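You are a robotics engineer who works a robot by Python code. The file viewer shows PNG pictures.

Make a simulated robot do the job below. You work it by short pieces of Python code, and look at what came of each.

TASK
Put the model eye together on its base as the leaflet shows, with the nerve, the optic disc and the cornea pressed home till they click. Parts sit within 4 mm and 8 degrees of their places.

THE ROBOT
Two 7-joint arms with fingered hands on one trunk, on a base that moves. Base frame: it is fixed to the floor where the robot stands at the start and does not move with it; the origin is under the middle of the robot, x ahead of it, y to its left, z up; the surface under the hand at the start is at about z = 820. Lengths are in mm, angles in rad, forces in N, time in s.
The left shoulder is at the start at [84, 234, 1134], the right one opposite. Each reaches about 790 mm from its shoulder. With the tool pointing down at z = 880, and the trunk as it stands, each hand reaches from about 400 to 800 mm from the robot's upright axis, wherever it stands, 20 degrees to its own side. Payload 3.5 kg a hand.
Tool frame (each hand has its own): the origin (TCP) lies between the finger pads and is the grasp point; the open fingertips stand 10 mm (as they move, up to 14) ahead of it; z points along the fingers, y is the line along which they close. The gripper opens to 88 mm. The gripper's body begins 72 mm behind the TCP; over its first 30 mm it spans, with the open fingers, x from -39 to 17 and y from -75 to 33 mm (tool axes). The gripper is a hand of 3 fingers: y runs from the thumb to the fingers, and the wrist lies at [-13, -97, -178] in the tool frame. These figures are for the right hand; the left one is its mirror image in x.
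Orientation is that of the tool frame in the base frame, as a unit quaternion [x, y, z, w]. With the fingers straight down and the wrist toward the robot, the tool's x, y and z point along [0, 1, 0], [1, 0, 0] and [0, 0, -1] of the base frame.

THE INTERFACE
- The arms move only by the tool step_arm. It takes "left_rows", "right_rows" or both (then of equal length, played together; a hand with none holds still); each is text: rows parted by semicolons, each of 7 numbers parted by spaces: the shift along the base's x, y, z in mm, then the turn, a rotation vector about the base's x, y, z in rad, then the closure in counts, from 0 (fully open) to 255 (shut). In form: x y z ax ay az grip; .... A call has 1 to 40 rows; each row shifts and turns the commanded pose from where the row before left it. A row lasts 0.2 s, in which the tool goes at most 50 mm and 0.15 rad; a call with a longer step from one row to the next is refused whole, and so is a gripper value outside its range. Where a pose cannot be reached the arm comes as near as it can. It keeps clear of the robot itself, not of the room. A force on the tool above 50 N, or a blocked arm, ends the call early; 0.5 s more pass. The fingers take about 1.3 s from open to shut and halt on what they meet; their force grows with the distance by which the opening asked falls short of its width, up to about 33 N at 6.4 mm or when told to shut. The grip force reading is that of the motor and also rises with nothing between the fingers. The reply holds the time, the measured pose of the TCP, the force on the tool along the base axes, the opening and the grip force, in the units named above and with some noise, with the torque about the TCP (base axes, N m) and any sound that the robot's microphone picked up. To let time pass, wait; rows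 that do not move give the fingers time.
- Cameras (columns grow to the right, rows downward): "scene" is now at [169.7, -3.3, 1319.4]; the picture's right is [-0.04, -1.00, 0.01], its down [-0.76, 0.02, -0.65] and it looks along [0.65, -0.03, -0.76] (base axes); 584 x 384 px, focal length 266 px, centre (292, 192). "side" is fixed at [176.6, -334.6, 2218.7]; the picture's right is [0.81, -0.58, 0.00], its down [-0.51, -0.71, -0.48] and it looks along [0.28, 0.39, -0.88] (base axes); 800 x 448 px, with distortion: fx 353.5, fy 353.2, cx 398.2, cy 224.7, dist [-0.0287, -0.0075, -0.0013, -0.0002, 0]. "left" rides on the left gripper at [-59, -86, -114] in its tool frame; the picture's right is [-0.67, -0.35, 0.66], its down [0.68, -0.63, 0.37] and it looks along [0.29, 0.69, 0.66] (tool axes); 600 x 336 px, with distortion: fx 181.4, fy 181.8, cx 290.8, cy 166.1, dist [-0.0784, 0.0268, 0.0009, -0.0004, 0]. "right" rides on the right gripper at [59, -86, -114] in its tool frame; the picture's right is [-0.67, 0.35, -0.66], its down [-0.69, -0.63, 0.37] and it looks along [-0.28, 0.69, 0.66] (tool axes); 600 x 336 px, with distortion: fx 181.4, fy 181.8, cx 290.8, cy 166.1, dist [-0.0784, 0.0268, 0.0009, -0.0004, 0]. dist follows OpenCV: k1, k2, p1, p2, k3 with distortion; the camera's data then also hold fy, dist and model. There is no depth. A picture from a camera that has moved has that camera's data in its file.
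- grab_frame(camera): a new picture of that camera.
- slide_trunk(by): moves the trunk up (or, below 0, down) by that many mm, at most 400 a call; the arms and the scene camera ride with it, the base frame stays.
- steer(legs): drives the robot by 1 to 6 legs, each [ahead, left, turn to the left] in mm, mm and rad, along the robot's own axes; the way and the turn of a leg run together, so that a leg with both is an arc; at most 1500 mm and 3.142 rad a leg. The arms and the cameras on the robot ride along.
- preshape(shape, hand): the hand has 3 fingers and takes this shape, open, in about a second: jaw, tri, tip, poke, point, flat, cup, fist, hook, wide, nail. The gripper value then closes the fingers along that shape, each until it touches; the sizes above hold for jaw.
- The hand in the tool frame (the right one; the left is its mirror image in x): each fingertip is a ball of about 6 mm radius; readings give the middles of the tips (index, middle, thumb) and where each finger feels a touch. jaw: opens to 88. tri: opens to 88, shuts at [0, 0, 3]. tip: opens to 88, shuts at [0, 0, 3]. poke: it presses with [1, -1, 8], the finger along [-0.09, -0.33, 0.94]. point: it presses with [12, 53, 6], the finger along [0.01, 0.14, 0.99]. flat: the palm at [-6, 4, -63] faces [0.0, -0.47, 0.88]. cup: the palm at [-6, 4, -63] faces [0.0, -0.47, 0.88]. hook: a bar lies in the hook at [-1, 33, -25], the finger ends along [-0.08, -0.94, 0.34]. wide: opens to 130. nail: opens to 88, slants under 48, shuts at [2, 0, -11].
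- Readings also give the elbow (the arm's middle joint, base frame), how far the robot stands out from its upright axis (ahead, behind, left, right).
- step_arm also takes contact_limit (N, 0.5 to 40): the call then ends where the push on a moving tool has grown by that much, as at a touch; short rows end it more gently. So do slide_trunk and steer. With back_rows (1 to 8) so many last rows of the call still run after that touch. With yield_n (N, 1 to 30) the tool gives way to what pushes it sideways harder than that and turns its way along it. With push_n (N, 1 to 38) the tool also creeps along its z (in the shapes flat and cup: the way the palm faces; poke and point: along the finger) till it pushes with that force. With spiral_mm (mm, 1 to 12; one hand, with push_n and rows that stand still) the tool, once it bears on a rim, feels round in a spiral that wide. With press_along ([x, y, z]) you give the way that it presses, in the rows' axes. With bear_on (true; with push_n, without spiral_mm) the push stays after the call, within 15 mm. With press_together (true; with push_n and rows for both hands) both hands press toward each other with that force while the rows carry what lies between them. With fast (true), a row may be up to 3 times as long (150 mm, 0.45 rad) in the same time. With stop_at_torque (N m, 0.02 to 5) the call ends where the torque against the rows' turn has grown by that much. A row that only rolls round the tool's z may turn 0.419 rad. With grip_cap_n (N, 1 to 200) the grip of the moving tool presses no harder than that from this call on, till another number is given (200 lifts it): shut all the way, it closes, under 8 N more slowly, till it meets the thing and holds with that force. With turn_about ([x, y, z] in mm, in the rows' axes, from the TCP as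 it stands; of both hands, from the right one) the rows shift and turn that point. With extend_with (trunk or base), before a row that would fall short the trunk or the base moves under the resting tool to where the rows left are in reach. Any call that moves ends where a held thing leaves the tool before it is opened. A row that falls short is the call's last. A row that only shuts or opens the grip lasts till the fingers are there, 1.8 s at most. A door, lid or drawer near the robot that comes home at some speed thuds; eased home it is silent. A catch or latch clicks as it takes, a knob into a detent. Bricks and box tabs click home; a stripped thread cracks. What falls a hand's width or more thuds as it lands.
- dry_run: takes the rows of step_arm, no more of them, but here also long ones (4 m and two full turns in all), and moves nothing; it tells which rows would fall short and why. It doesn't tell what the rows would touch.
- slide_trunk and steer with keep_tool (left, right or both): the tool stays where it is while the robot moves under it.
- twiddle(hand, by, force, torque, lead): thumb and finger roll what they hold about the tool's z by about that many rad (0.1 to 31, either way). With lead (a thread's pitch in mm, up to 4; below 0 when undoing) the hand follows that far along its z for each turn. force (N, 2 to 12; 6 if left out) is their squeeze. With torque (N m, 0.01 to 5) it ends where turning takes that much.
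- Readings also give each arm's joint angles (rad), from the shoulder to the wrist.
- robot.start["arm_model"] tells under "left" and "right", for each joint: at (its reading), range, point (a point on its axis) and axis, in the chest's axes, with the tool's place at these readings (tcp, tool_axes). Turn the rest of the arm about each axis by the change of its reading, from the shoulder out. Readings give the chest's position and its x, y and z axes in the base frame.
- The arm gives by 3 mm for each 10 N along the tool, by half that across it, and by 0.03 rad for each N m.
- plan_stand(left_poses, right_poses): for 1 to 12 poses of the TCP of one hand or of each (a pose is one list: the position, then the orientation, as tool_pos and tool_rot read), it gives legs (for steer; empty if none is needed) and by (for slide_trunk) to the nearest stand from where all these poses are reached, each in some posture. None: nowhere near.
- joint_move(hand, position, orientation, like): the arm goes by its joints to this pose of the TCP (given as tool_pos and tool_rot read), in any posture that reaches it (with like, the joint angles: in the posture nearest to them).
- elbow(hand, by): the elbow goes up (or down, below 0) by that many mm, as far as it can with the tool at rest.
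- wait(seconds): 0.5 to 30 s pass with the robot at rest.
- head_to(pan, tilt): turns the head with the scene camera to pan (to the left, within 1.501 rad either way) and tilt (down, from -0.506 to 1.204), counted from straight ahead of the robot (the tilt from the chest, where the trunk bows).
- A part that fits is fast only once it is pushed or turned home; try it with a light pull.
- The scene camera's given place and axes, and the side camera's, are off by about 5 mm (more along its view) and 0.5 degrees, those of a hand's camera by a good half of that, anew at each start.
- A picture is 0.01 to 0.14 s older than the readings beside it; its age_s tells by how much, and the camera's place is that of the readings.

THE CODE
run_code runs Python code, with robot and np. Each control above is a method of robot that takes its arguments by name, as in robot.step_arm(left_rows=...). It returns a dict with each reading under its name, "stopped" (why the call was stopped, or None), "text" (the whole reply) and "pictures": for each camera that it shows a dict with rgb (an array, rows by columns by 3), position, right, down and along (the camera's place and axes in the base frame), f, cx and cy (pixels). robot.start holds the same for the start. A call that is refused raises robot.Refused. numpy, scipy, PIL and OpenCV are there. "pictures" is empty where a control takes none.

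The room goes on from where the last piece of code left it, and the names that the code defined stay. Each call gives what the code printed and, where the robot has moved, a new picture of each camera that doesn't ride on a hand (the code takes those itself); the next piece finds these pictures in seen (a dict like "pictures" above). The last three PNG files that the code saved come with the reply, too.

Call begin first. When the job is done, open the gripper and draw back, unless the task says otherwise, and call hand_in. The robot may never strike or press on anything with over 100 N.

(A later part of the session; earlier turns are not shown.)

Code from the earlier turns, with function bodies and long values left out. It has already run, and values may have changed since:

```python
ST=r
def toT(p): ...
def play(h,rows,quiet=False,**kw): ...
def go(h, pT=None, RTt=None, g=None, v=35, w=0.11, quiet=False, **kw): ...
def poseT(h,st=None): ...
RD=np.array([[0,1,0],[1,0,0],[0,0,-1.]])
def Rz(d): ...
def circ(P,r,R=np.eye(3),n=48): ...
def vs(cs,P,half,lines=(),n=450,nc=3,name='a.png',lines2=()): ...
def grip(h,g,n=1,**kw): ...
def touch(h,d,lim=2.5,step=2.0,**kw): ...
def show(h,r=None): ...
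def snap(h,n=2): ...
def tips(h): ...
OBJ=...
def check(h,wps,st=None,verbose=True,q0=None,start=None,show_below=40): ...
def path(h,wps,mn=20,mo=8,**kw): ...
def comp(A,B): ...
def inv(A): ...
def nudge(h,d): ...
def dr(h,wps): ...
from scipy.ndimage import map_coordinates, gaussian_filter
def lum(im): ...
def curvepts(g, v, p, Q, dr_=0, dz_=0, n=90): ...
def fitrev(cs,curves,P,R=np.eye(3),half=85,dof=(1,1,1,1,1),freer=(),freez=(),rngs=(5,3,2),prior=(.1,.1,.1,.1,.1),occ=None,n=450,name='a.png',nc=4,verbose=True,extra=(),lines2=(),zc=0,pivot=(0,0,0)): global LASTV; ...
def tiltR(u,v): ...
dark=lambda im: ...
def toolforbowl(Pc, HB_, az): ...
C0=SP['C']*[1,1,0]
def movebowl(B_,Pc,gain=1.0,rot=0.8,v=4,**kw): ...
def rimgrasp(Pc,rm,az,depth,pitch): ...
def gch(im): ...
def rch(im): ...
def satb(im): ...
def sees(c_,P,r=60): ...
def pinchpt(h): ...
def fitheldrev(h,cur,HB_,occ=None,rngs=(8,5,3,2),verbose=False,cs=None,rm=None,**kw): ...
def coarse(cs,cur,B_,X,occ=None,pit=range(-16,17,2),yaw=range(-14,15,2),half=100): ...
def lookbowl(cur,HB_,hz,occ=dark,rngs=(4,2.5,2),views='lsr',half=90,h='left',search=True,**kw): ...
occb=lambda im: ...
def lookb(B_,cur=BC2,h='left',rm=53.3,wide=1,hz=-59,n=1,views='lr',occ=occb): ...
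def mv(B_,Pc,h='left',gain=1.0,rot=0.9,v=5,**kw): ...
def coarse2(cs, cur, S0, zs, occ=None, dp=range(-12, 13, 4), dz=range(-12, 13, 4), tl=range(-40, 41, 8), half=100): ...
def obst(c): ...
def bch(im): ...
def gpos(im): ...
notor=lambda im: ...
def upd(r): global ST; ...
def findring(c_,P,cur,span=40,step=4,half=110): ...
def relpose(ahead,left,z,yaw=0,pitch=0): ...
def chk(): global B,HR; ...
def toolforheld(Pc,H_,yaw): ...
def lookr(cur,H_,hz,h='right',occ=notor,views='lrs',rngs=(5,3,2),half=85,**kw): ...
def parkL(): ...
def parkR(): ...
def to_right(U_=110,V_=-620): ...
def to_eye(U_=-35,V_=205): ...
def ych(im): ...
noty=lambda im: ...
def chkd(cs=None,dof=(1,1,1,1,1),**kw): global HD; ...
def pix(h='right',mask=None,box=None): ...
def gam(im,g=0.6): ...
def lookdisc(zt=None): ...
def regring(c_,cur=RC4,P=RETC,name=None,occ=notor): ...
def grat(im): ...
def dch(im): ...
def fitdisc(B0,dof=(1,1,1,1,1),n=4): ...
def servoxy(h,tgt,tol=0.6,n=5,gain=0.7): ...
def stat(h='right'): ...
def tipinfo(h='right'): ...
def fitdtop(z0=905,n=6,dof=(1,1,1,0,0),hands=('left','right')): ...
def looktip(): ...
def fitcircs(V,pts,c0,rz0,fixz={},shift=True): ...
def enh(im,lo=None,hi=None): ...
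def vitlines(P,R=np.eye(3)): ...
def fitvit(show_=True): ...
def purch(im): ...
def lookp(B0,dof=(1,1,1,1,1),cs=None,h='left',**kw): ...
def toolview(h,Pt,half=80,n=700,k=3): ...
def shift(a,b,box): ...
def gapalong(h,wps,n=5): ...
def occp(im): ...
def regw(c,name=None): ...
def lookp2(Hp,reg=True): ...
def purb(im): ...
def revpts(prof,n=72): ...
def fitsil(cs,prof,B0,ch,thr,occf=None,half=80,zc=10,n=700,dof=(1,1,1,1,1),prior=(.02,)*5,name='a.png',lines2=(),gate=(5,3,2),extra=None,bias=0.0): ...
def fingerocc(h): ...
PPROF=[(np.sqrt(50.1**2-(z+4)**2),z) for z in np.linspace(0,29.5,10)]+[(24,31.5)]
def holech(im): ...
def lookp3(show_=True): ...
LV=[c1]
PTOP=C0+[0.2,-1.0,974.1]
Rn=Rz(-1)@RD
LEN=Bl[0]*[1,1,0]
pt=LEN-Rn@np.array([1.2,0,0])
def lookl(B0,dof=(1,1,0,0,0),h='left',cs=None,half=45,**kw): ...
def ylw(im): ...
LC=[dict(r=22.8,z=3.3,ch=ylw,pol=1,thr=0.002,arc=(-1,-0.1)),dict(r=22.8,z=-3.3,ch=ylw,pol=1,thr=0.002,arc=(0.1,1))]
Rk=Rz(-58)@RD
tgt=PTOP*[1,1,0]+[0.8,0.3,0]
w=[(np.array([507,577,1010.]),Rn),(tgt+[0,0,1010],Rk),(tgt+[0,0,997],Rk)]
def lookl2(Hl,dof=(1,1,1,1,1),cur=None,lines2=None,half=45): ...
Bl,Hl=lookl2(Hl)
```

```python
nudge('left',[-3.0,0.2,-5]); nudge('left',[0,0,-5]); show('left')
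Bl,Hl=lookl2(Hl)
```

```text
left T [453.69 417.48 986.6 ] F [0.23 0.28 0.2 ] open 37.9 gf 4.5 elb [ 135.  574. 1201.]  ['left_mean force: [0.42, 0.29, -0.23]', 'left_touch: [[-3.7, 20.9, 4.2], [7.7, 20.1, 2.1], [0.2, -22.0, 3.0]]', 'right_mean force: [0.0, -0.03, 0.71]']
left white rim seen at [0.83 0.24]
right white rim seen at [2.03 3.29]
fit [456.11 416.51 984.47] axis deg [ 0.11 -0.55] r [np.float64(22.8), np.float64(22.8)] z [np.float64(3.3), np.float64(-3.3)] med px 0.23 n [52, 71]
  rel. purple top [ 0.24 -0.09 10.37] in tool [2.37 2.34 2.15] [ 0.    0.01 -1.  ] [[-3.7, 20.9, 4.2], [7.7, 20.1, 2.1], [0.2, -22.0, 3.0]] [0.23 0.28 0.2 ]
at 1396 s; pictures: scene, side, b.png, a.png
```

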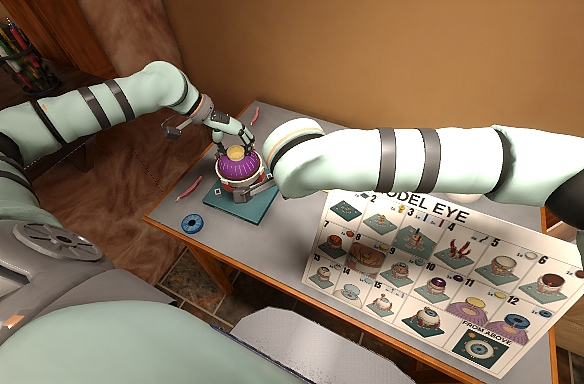

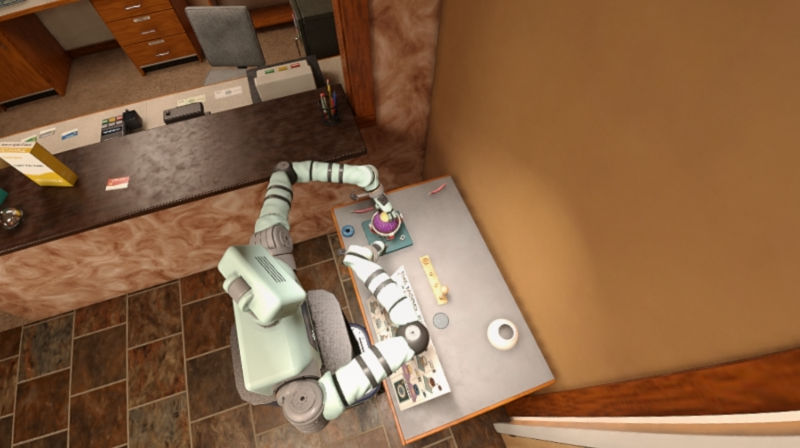

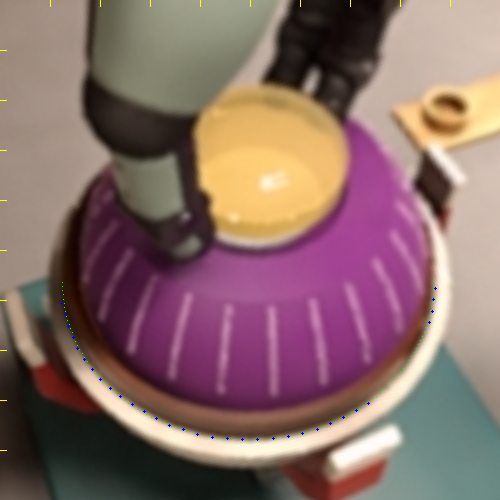

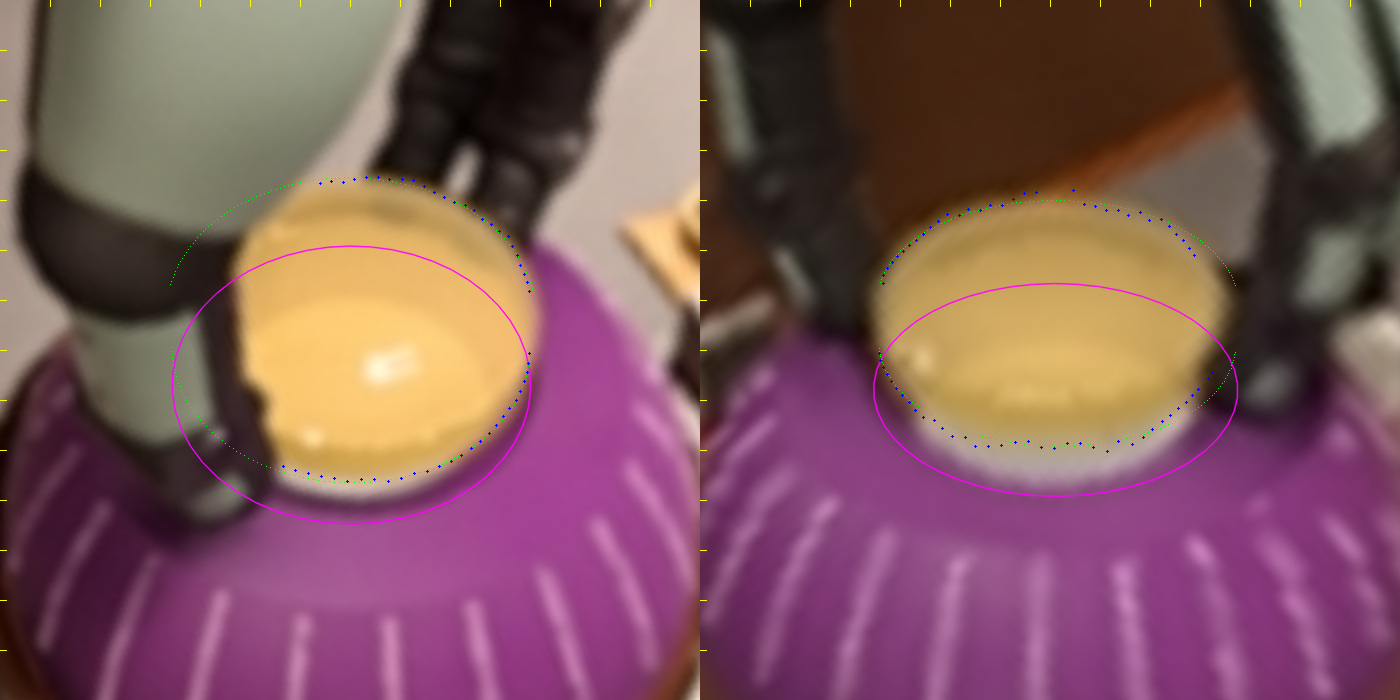

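```python
r=touch('left',[0,0,-5],lim=1.2,step=0.7); 
Bl,Hl=lookl2(Hl)
```

```text
left T [453.49 416.38 985.8 ] F [-0.51  0.68  0.3 ] open 37.9 gf 4.7 elb [ 134.  578. 1202.] STOP stopped in row 5 (left hand): the force on the tool changed by as much as was asked; the commanded pose now lies on the row's line, as far along as th ['left_touch: [[-5.5, 22.0, 3.6], [7.6, 20.3, 3.2], [-0.3, -22.4, 2.3]]']
left white rim seen at [-0.08 -0.47]
right white rim seen at [1.97 3.31]
fit [455.9  416.09 983.37] axis deg [-0.05 -1.55] r [np.float64(22.8), np.float64(22.8)] z [np.float64(3.3), np.float64(-3.3)] med px 0.21 n [51, 79]
  rel. purple top [ 0.03 -0.51  9.27] in tool [1.56 1.87 2.45] [-0.01  0.03 -1.  ] [[-5.5, 22.0, 3.6], [7.6, 20.3, 3.2], [-0.3, -22.4, 2.3]] [-0.51  0.68  0.3 ]
at 1398 s; pictures: scene, side, b.png, a.png
```

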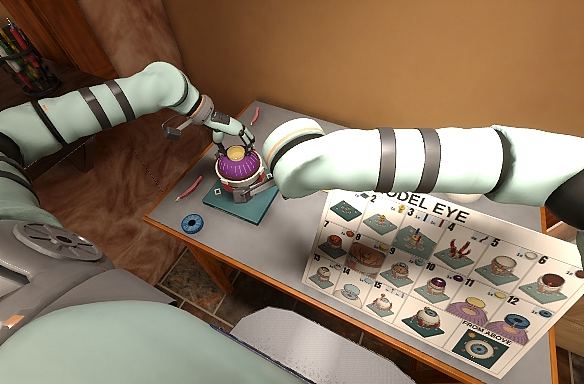

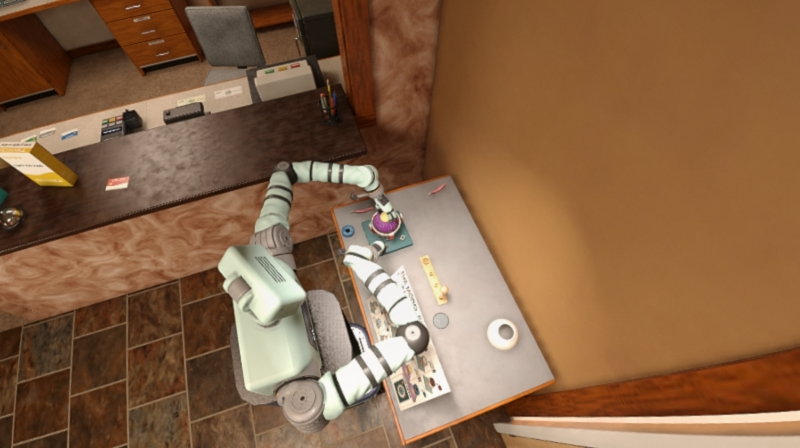

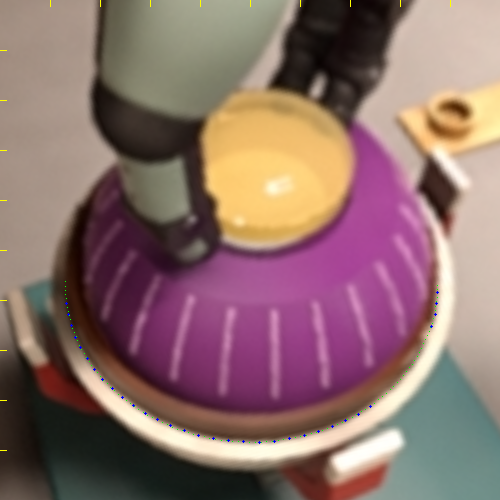

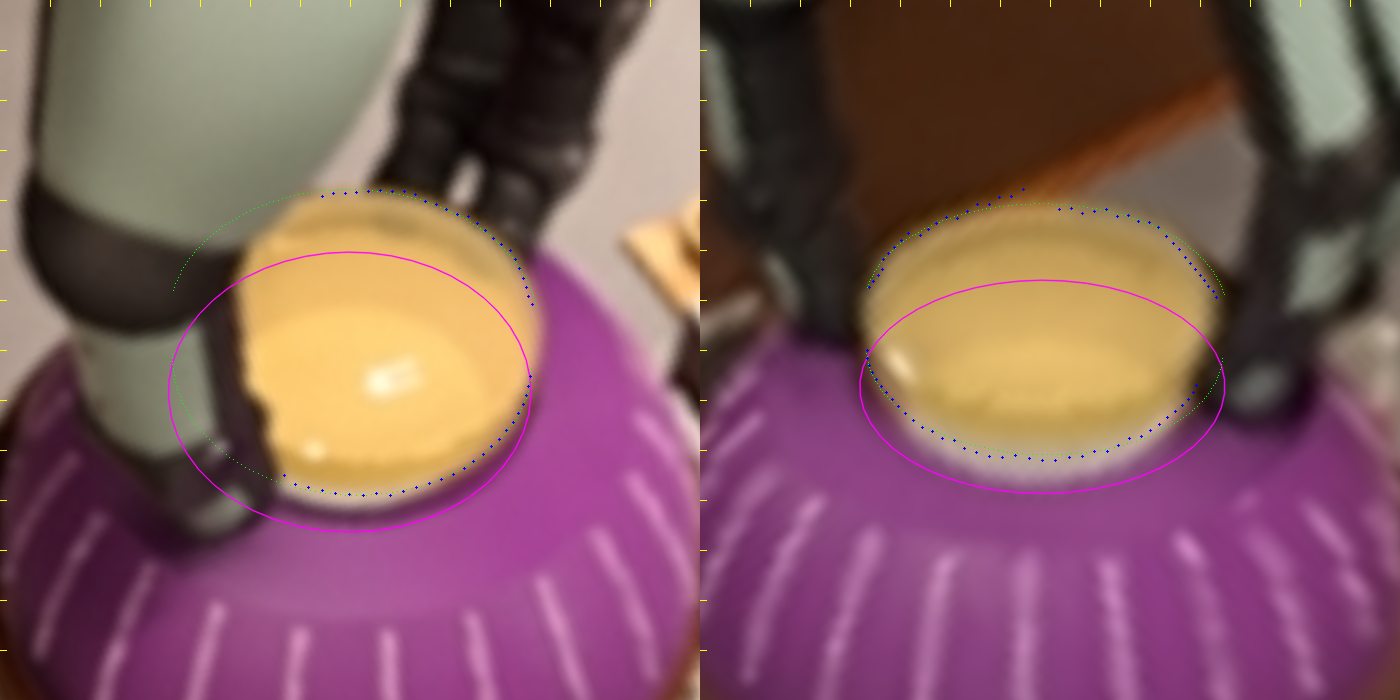

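```python
nudge('left',[0.3,0.7,-1.2]); show('left')
Bl,Hl=lookl2(Hl)
```

```text
left T [453.6  416.72 985.7 ] F [-0.12 -0.66  2.7 ] open 37.9 gf 4.2 elb [ 134.  578. 1202.]  ['left_mean force: [0.06, -0.23, 1.67]', 'left_touch: [[-6.3, 23.7, 6.5], [8.2, 19.7, 3.0], [-0.3, -23.2, 4.1]]', 'right_mean force: [0.18, 0.32, 0.16]']
left white rim seen at [ 0.01 -0.39]
right white rim seen at [2.47 3.45]
fit [455.87 416.31 983.26] axis deg [ 0.16 -1.42] r [np.float64(22.8), np.float64(22.8)] z [np.float64(3.3), np.float64(-3.3)] med px 0.23 n [51, 77]
  rel. purple top [-0.   -0.3   9.16] in tool [1.49 1.88 2.45] [-0.    0.03 -1.  ] [[-6.3, 23.7, 6.5], [8.2, 19.7, 3.0], [-0.3, -23.2, 4.1]] [-0.12 -0.66  2.7 ]
at 1398 s; pictures: scene, side, b.png, a.png
```

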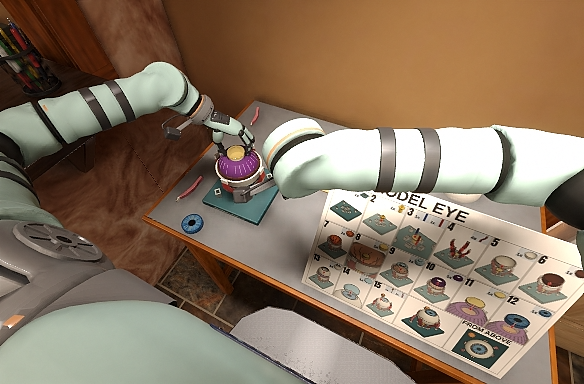

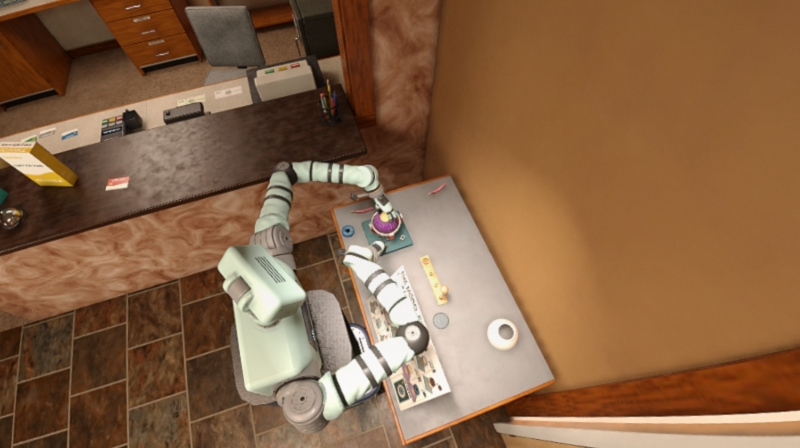

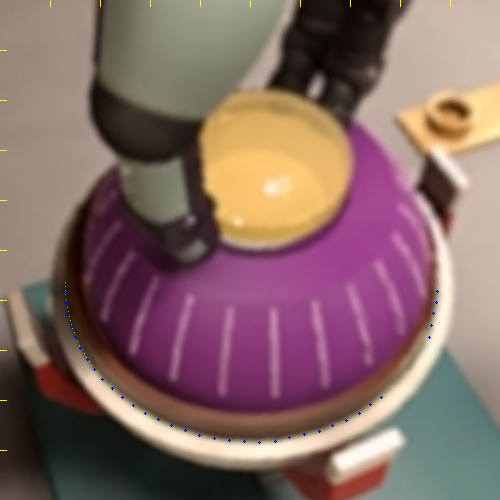

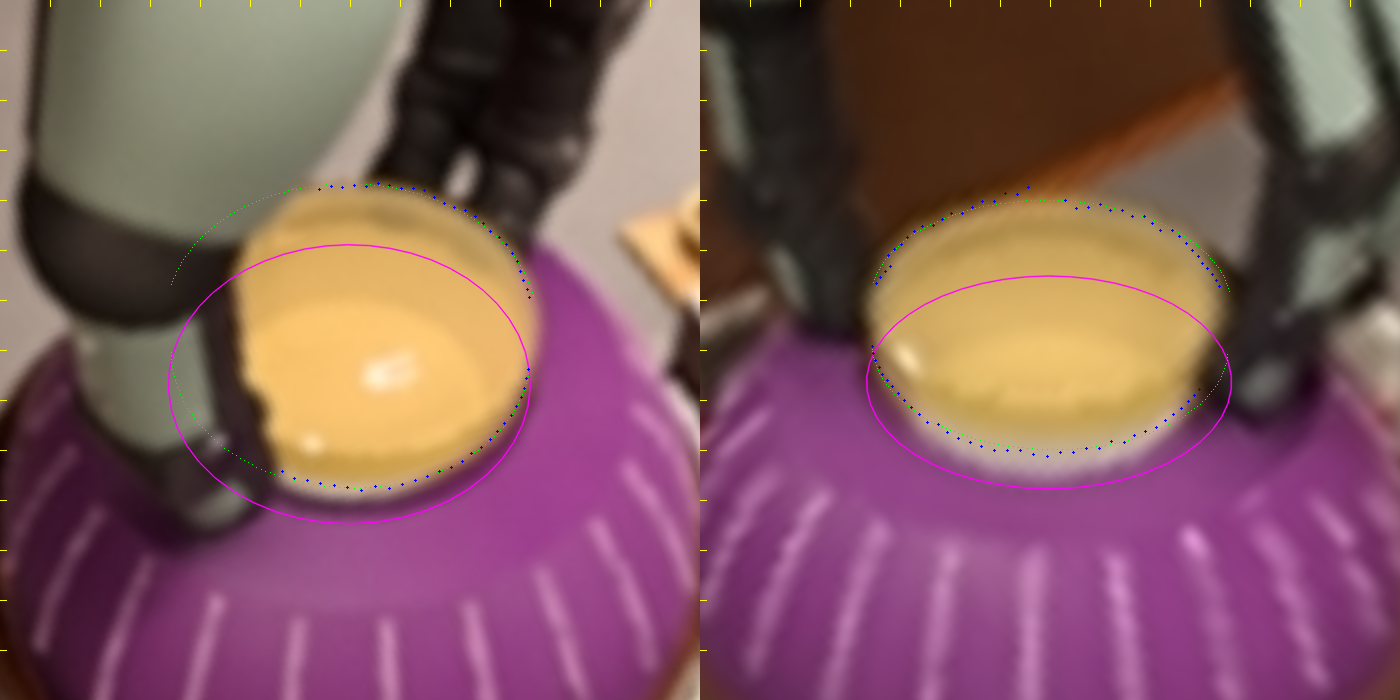

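```python
nudge('left',[0,0,1.2])
play('left',[[0]*6+[150],[0]*6+[135],[0]*6+[122],[0]*6+[112],[0]*6+[112],[0]*6+[112]],quiet=True); show('left')
Bl,Hl=lookl2((Hl[0]+[0,0,7],Hl[1]))
```

```text
left T [455.11 417.59 984.9 ] F [-0.65  1.16  1.6 ] open 46.1 gf 0.1 elb [ 134.  578. 1202.]  ['left_mean force: [0.13, 0.04, 1.53]', 'left_touch: [-, -, [-1.0, -31.0, 10.0]]', 'right_mean force: [-0.09, 0.15, 0.1]']
left white rim seen at [ 0.89 -0.72]
right white rim seen at [2.1  3.32]
fit [457.27 415.12 977.28] axis deg [5.72 0.27] r [np.float64(22.8), np.float64(22.8)] z [np.float64(3.3), np.float64(-3.3)] med px 0.3 n [57, 81]
  rel. purple top [ 1.4  -1.49  3.18] in tool [0.86 4.31 7.63] [ 0.09  0.05 -0.99] [None, None, [-1.0, -31.0, 10.0]] [-0.65  1.16  1.6 ]
at 1401 s; pictures: scene, side, b.png, a.png
```

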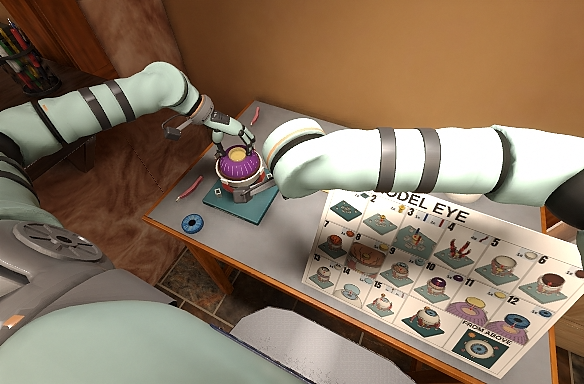

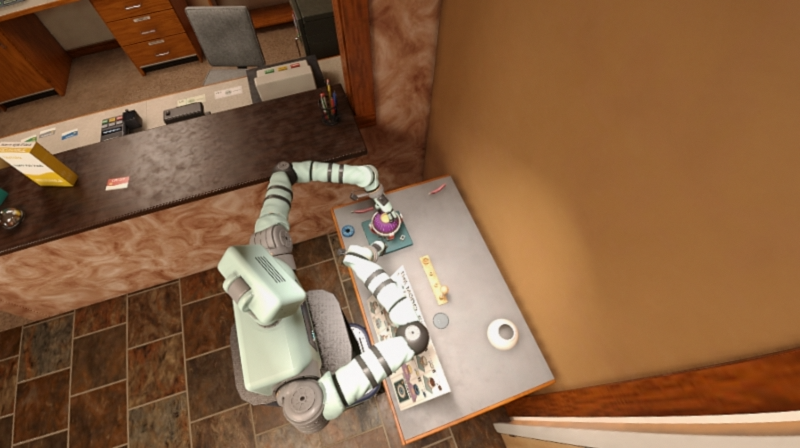

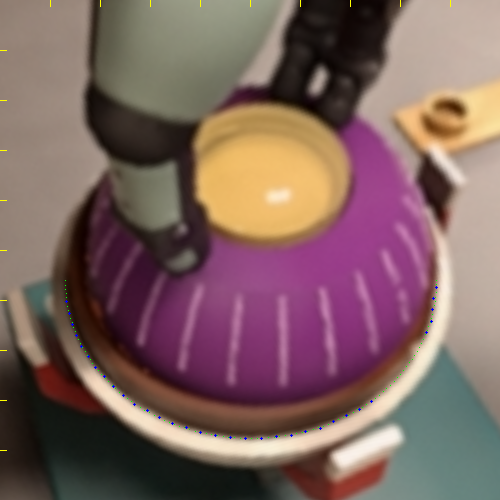

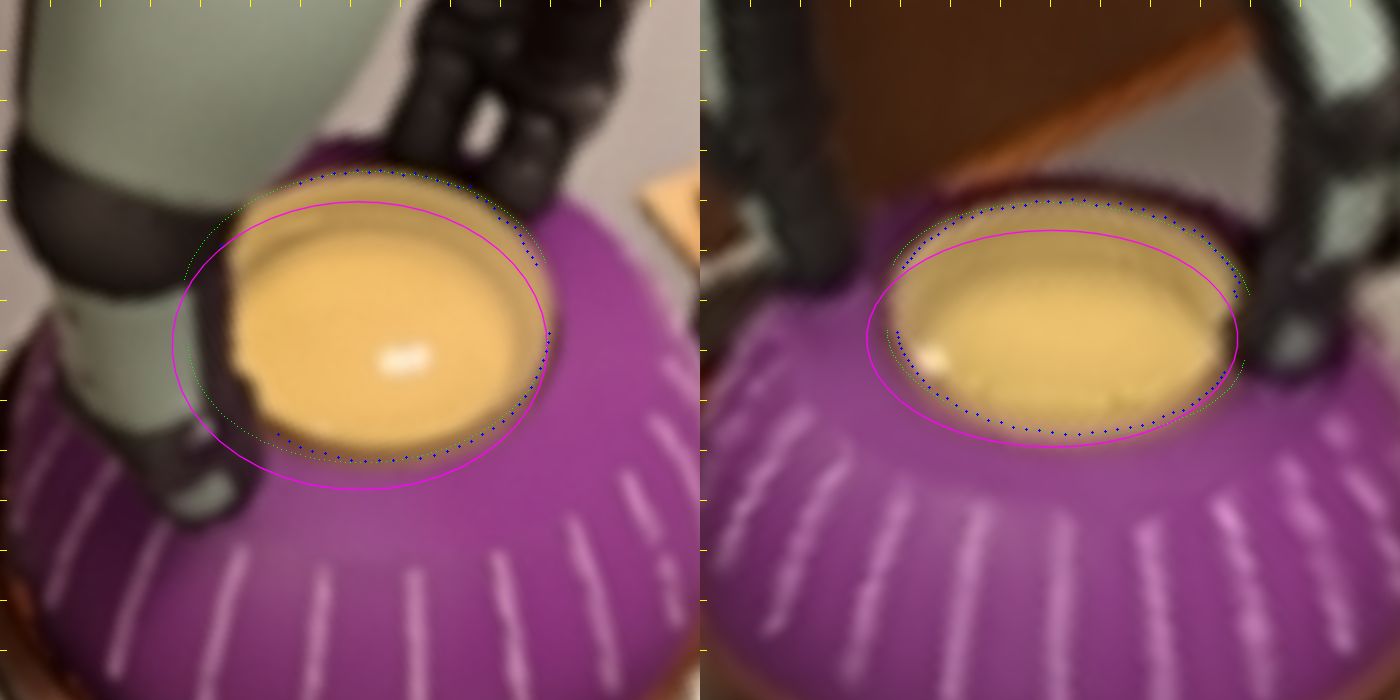

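```python
nudge('left',[0,0,4]); go('left',poseT('left')[0]+[0,0,35],g=30,v=8,quiet=True); upd(robot.wait(seconds=0.5))
cl=regw(snap('left',4)); cr=regw(snap('right',4))
V=vs([cl,cr],C0+[0,0,958],68,n=750,nc=2,lines=[circ(PTOP,36.5),circ(PTOP,23.6)])
```

```text
left white rim seen at [0.35 0.06]
right white rim seen at [1.99 3.33]
at 1404 s; pictures: scene, side, a.png
```

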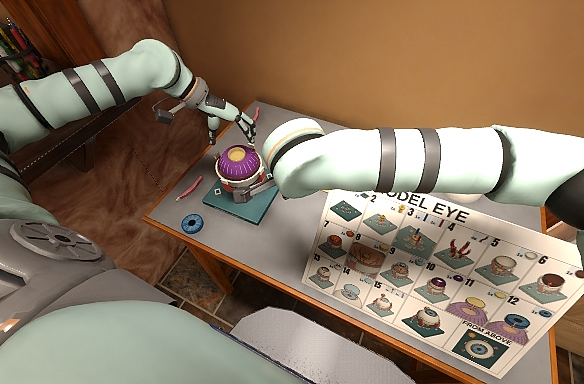

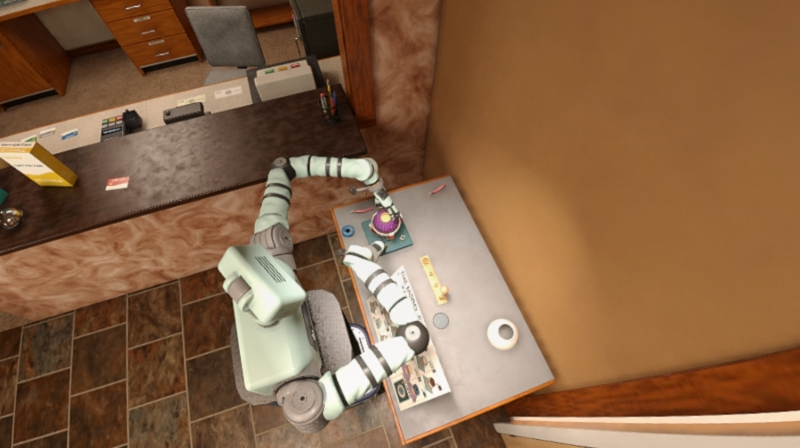

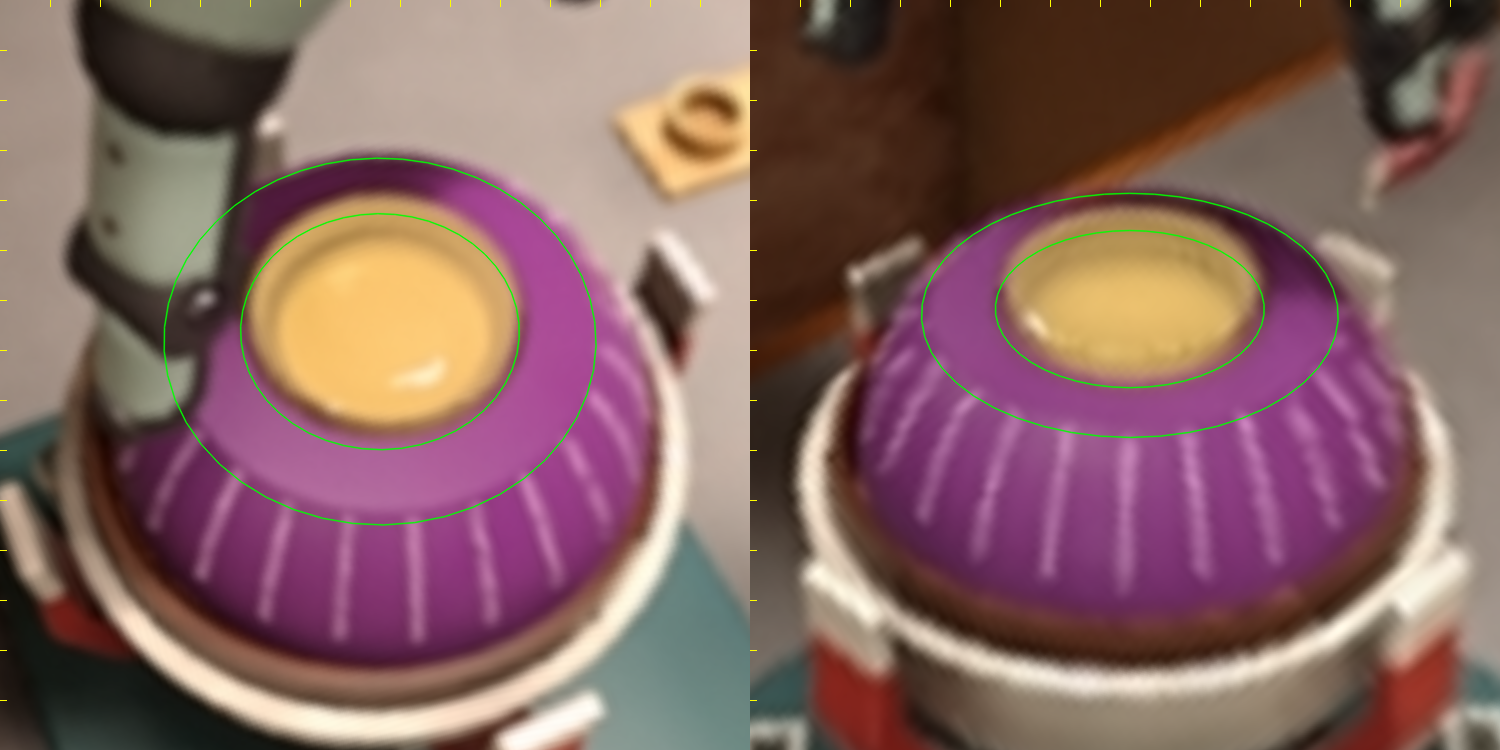

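```python
OBJ['eye']=[455.7,417.6,61,984]
path('left',[(np.array([490,500,1030.]),Rz(-45)@RD),(np.array([515,545,985.]),Rz(-33)@RD)],v=20,mn=25); upd(robot.wait(seconds=0.5))
c1=regw(snap('left',4))
PC3=[dict(r=36.1,z=29.8,ch=purb,pol=1,arc=(-1,-0.6),thr=0.002)]
Bs=fitsil([cl,cr,c1],PPROF[:-1],(C0+[0.5,-1,944.3],np.eye(3)),lambda im: np.maximum(purb(im),(ylw(im)>0.35)*0.2*(lum(im)>0.55)),0.05,bias=0.5,name='b.png',n=600,half=65,dof=(1,1,0,0,0)); print(Bs[0]-C0)
LC2=[dict(r=22.6,z=3.3,ch=ylw,pol=1,thr=0.002,arc=(-1,0.0))]
Bl=fitrev([cl,cr,c1],LC2,PTOP+[1,0,2],half=40,n=600,nc=3,rngs=(3,2,1.5),prior=(.02,)*5,freer=[0]); print(Bl[0]-C0)
```

```text
left T [514.87 545.36 983.7 ] F [0.2  0.37 0.2 ] open 79.1 gf 0.0 elb [ 154.  569. 1198.]  
left white rim seen at [ 1.33 -0.84]
sil [455.82 416.29 944.3 ] axis [0. 0.] med 0.46 [179, 184, 230]
[  0.14  -1.31 944.3 ]
fit [456.82 415.78 975.44] axis deg [ 0.08 -3.11] r [np.float64(22.1)] z [np.float64(3.3)] med px 0.14 n [45, 45, 45]
[  1.14  -1.82 975.44]
at 1407 s; pictures: scene, side, b.png, a.png
```

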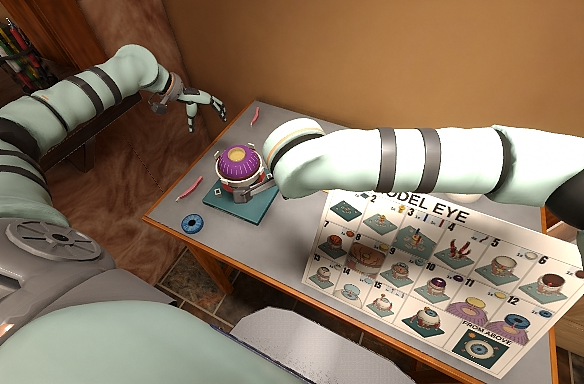

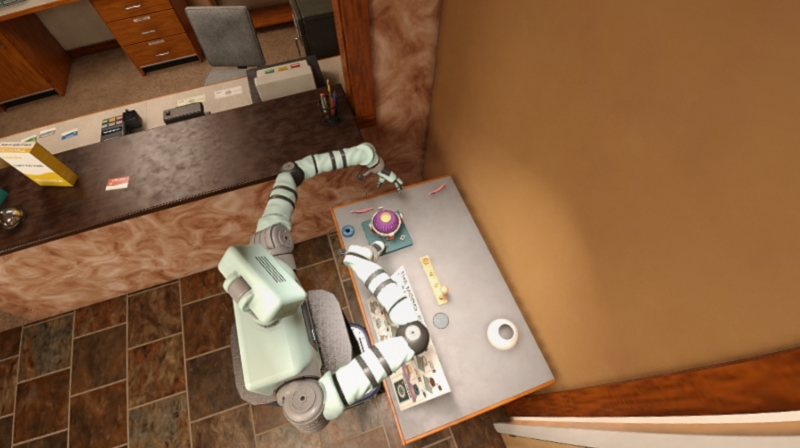

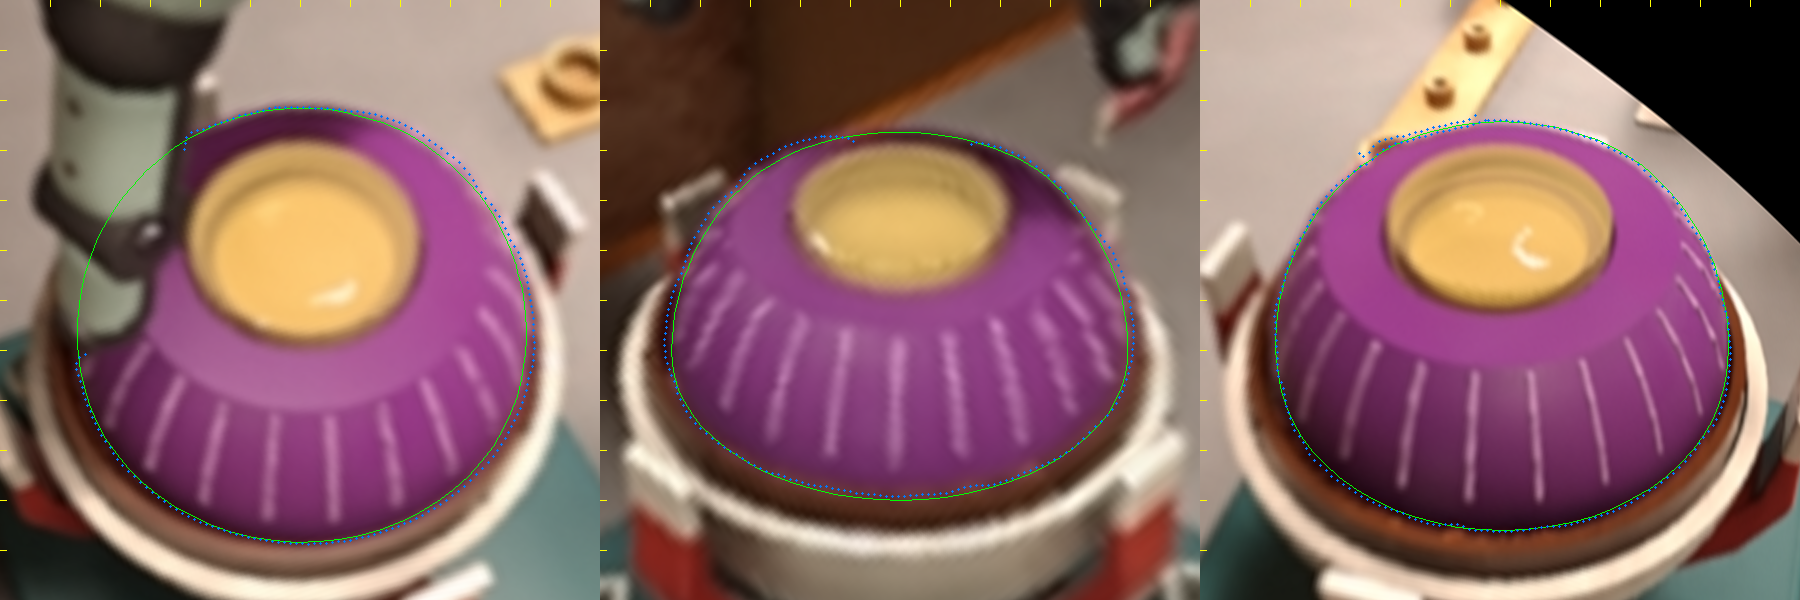

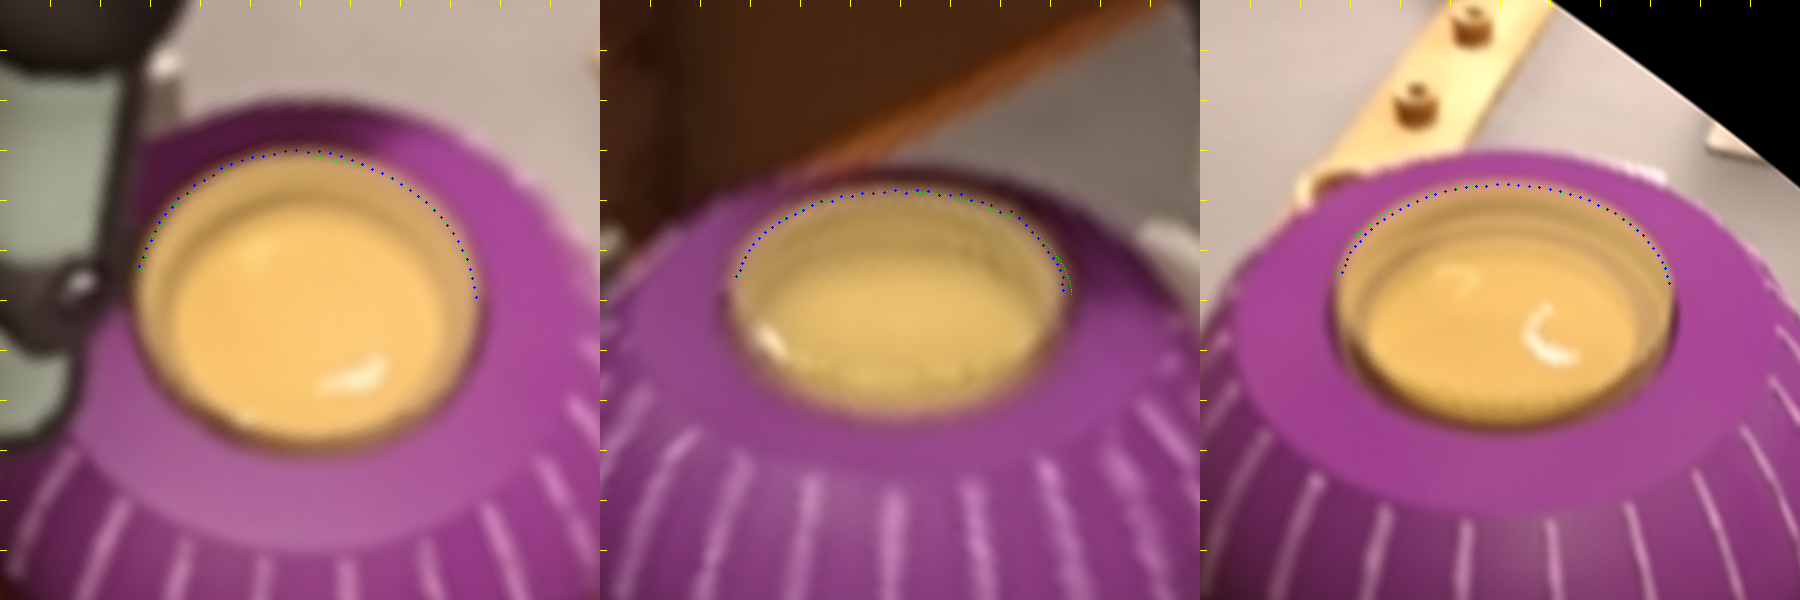

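```python
path('left',[(np.array([490,500,1030.]),Rz(-45)@RD),(C0+[10,10,1012],Rz(-75)@RD)],v=20,mn=25); upd(robot.wait(seconds=0.5)); c2=regw(snap('left',5))
path('left',[(C0+[20,-10,1012],Rz(-15)@RD)],v=20,mn=25); upd(robot.wait(seconds=0.5)); c3=regw(snap('left',5))
V=vs([c1,c2,c3,cr],C0+[1,-1.5,976],30,n=650,nc=2)
```

```text
left T [ 464.25  427.99 1012.1 ] F [-0.19 -0.06 -0.3 ] open 79.1 gf 0.0 elb [ 164.  566. 1197.]  
left white rim seen at [ 0.76 -1.01]
left T [ 477.67  406.82 1012.  ] F [-0.5  -0.77 -0.3 ] open 79.1 gf 0.0 elb [ 132.  585. 1235.]  
left white rim seen at [0.   0.73]
at 1414 s; pictures: scene, side, a.png
```

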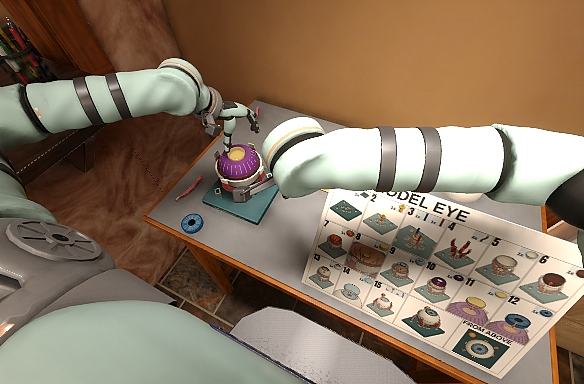

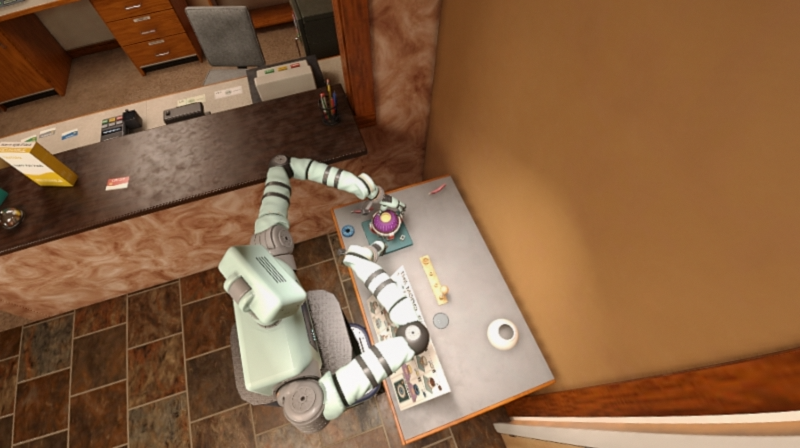

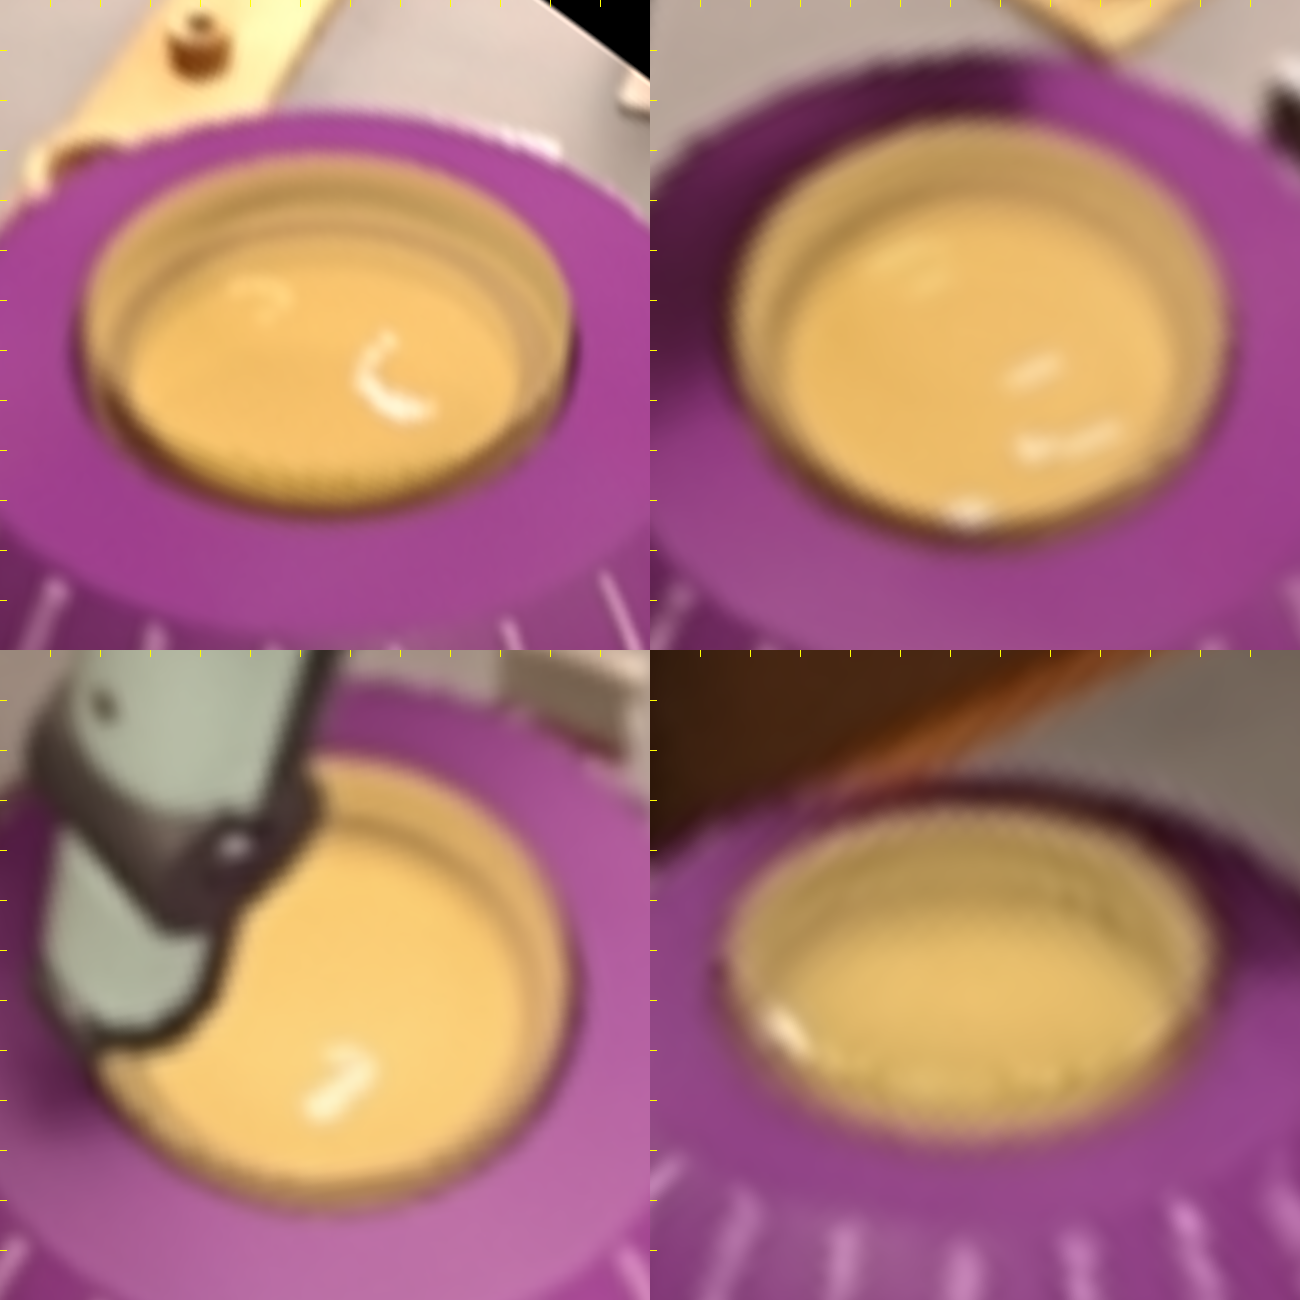

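```python
Bl=fitrev([cl,cr,c1,c2,c3],LC2,PTOP+[1,0,1.5],half=35,n=400,nc=5,rngs=(3,2,1.5),prior=(.02,)*5,freer=[0],occ=occp,name='b.png'); print(Bl[0]-C0)
RCS=[dict(r=23.7,z=0,ch=purb,pol=-1,arc=(0.0,1),thr=0.002),dict(r=36.1,z=0,ch=purb,pol=1,arc=(-1,-0.6),thr=0.002)]
Bq=fitrev([cl,cr,c1,c2,c3],RCS,PTOP+[0.5,0,0],half=45,n=400,nc=5,rngs=(3,2,1.5),prior=(.02,)*5,freer=[0],occ=occp); print(Bq[0]-C0)
```

```text
fit [456.48 416.02 975.41] axis deg [-1.21 -2.39] r [np.float64(22.1)] z [np.float64(3.3)] med px 0.16 n [45, 45, 45, 45, 24]
[  0.81  -1.58 975.41]
fit [456.36 416.08 974.5 ] axis deg [ 0.83 -1.58] r [np.float64(22.8), np.float64(36.1)] z [np.float64(0.0), np.float64(0.0)] med px 0.27 n [69, 70, 71, 71, 49]
[  0.69  -1.53 974.5 ]
at 1414 s; pictures: b.png, a.png
```

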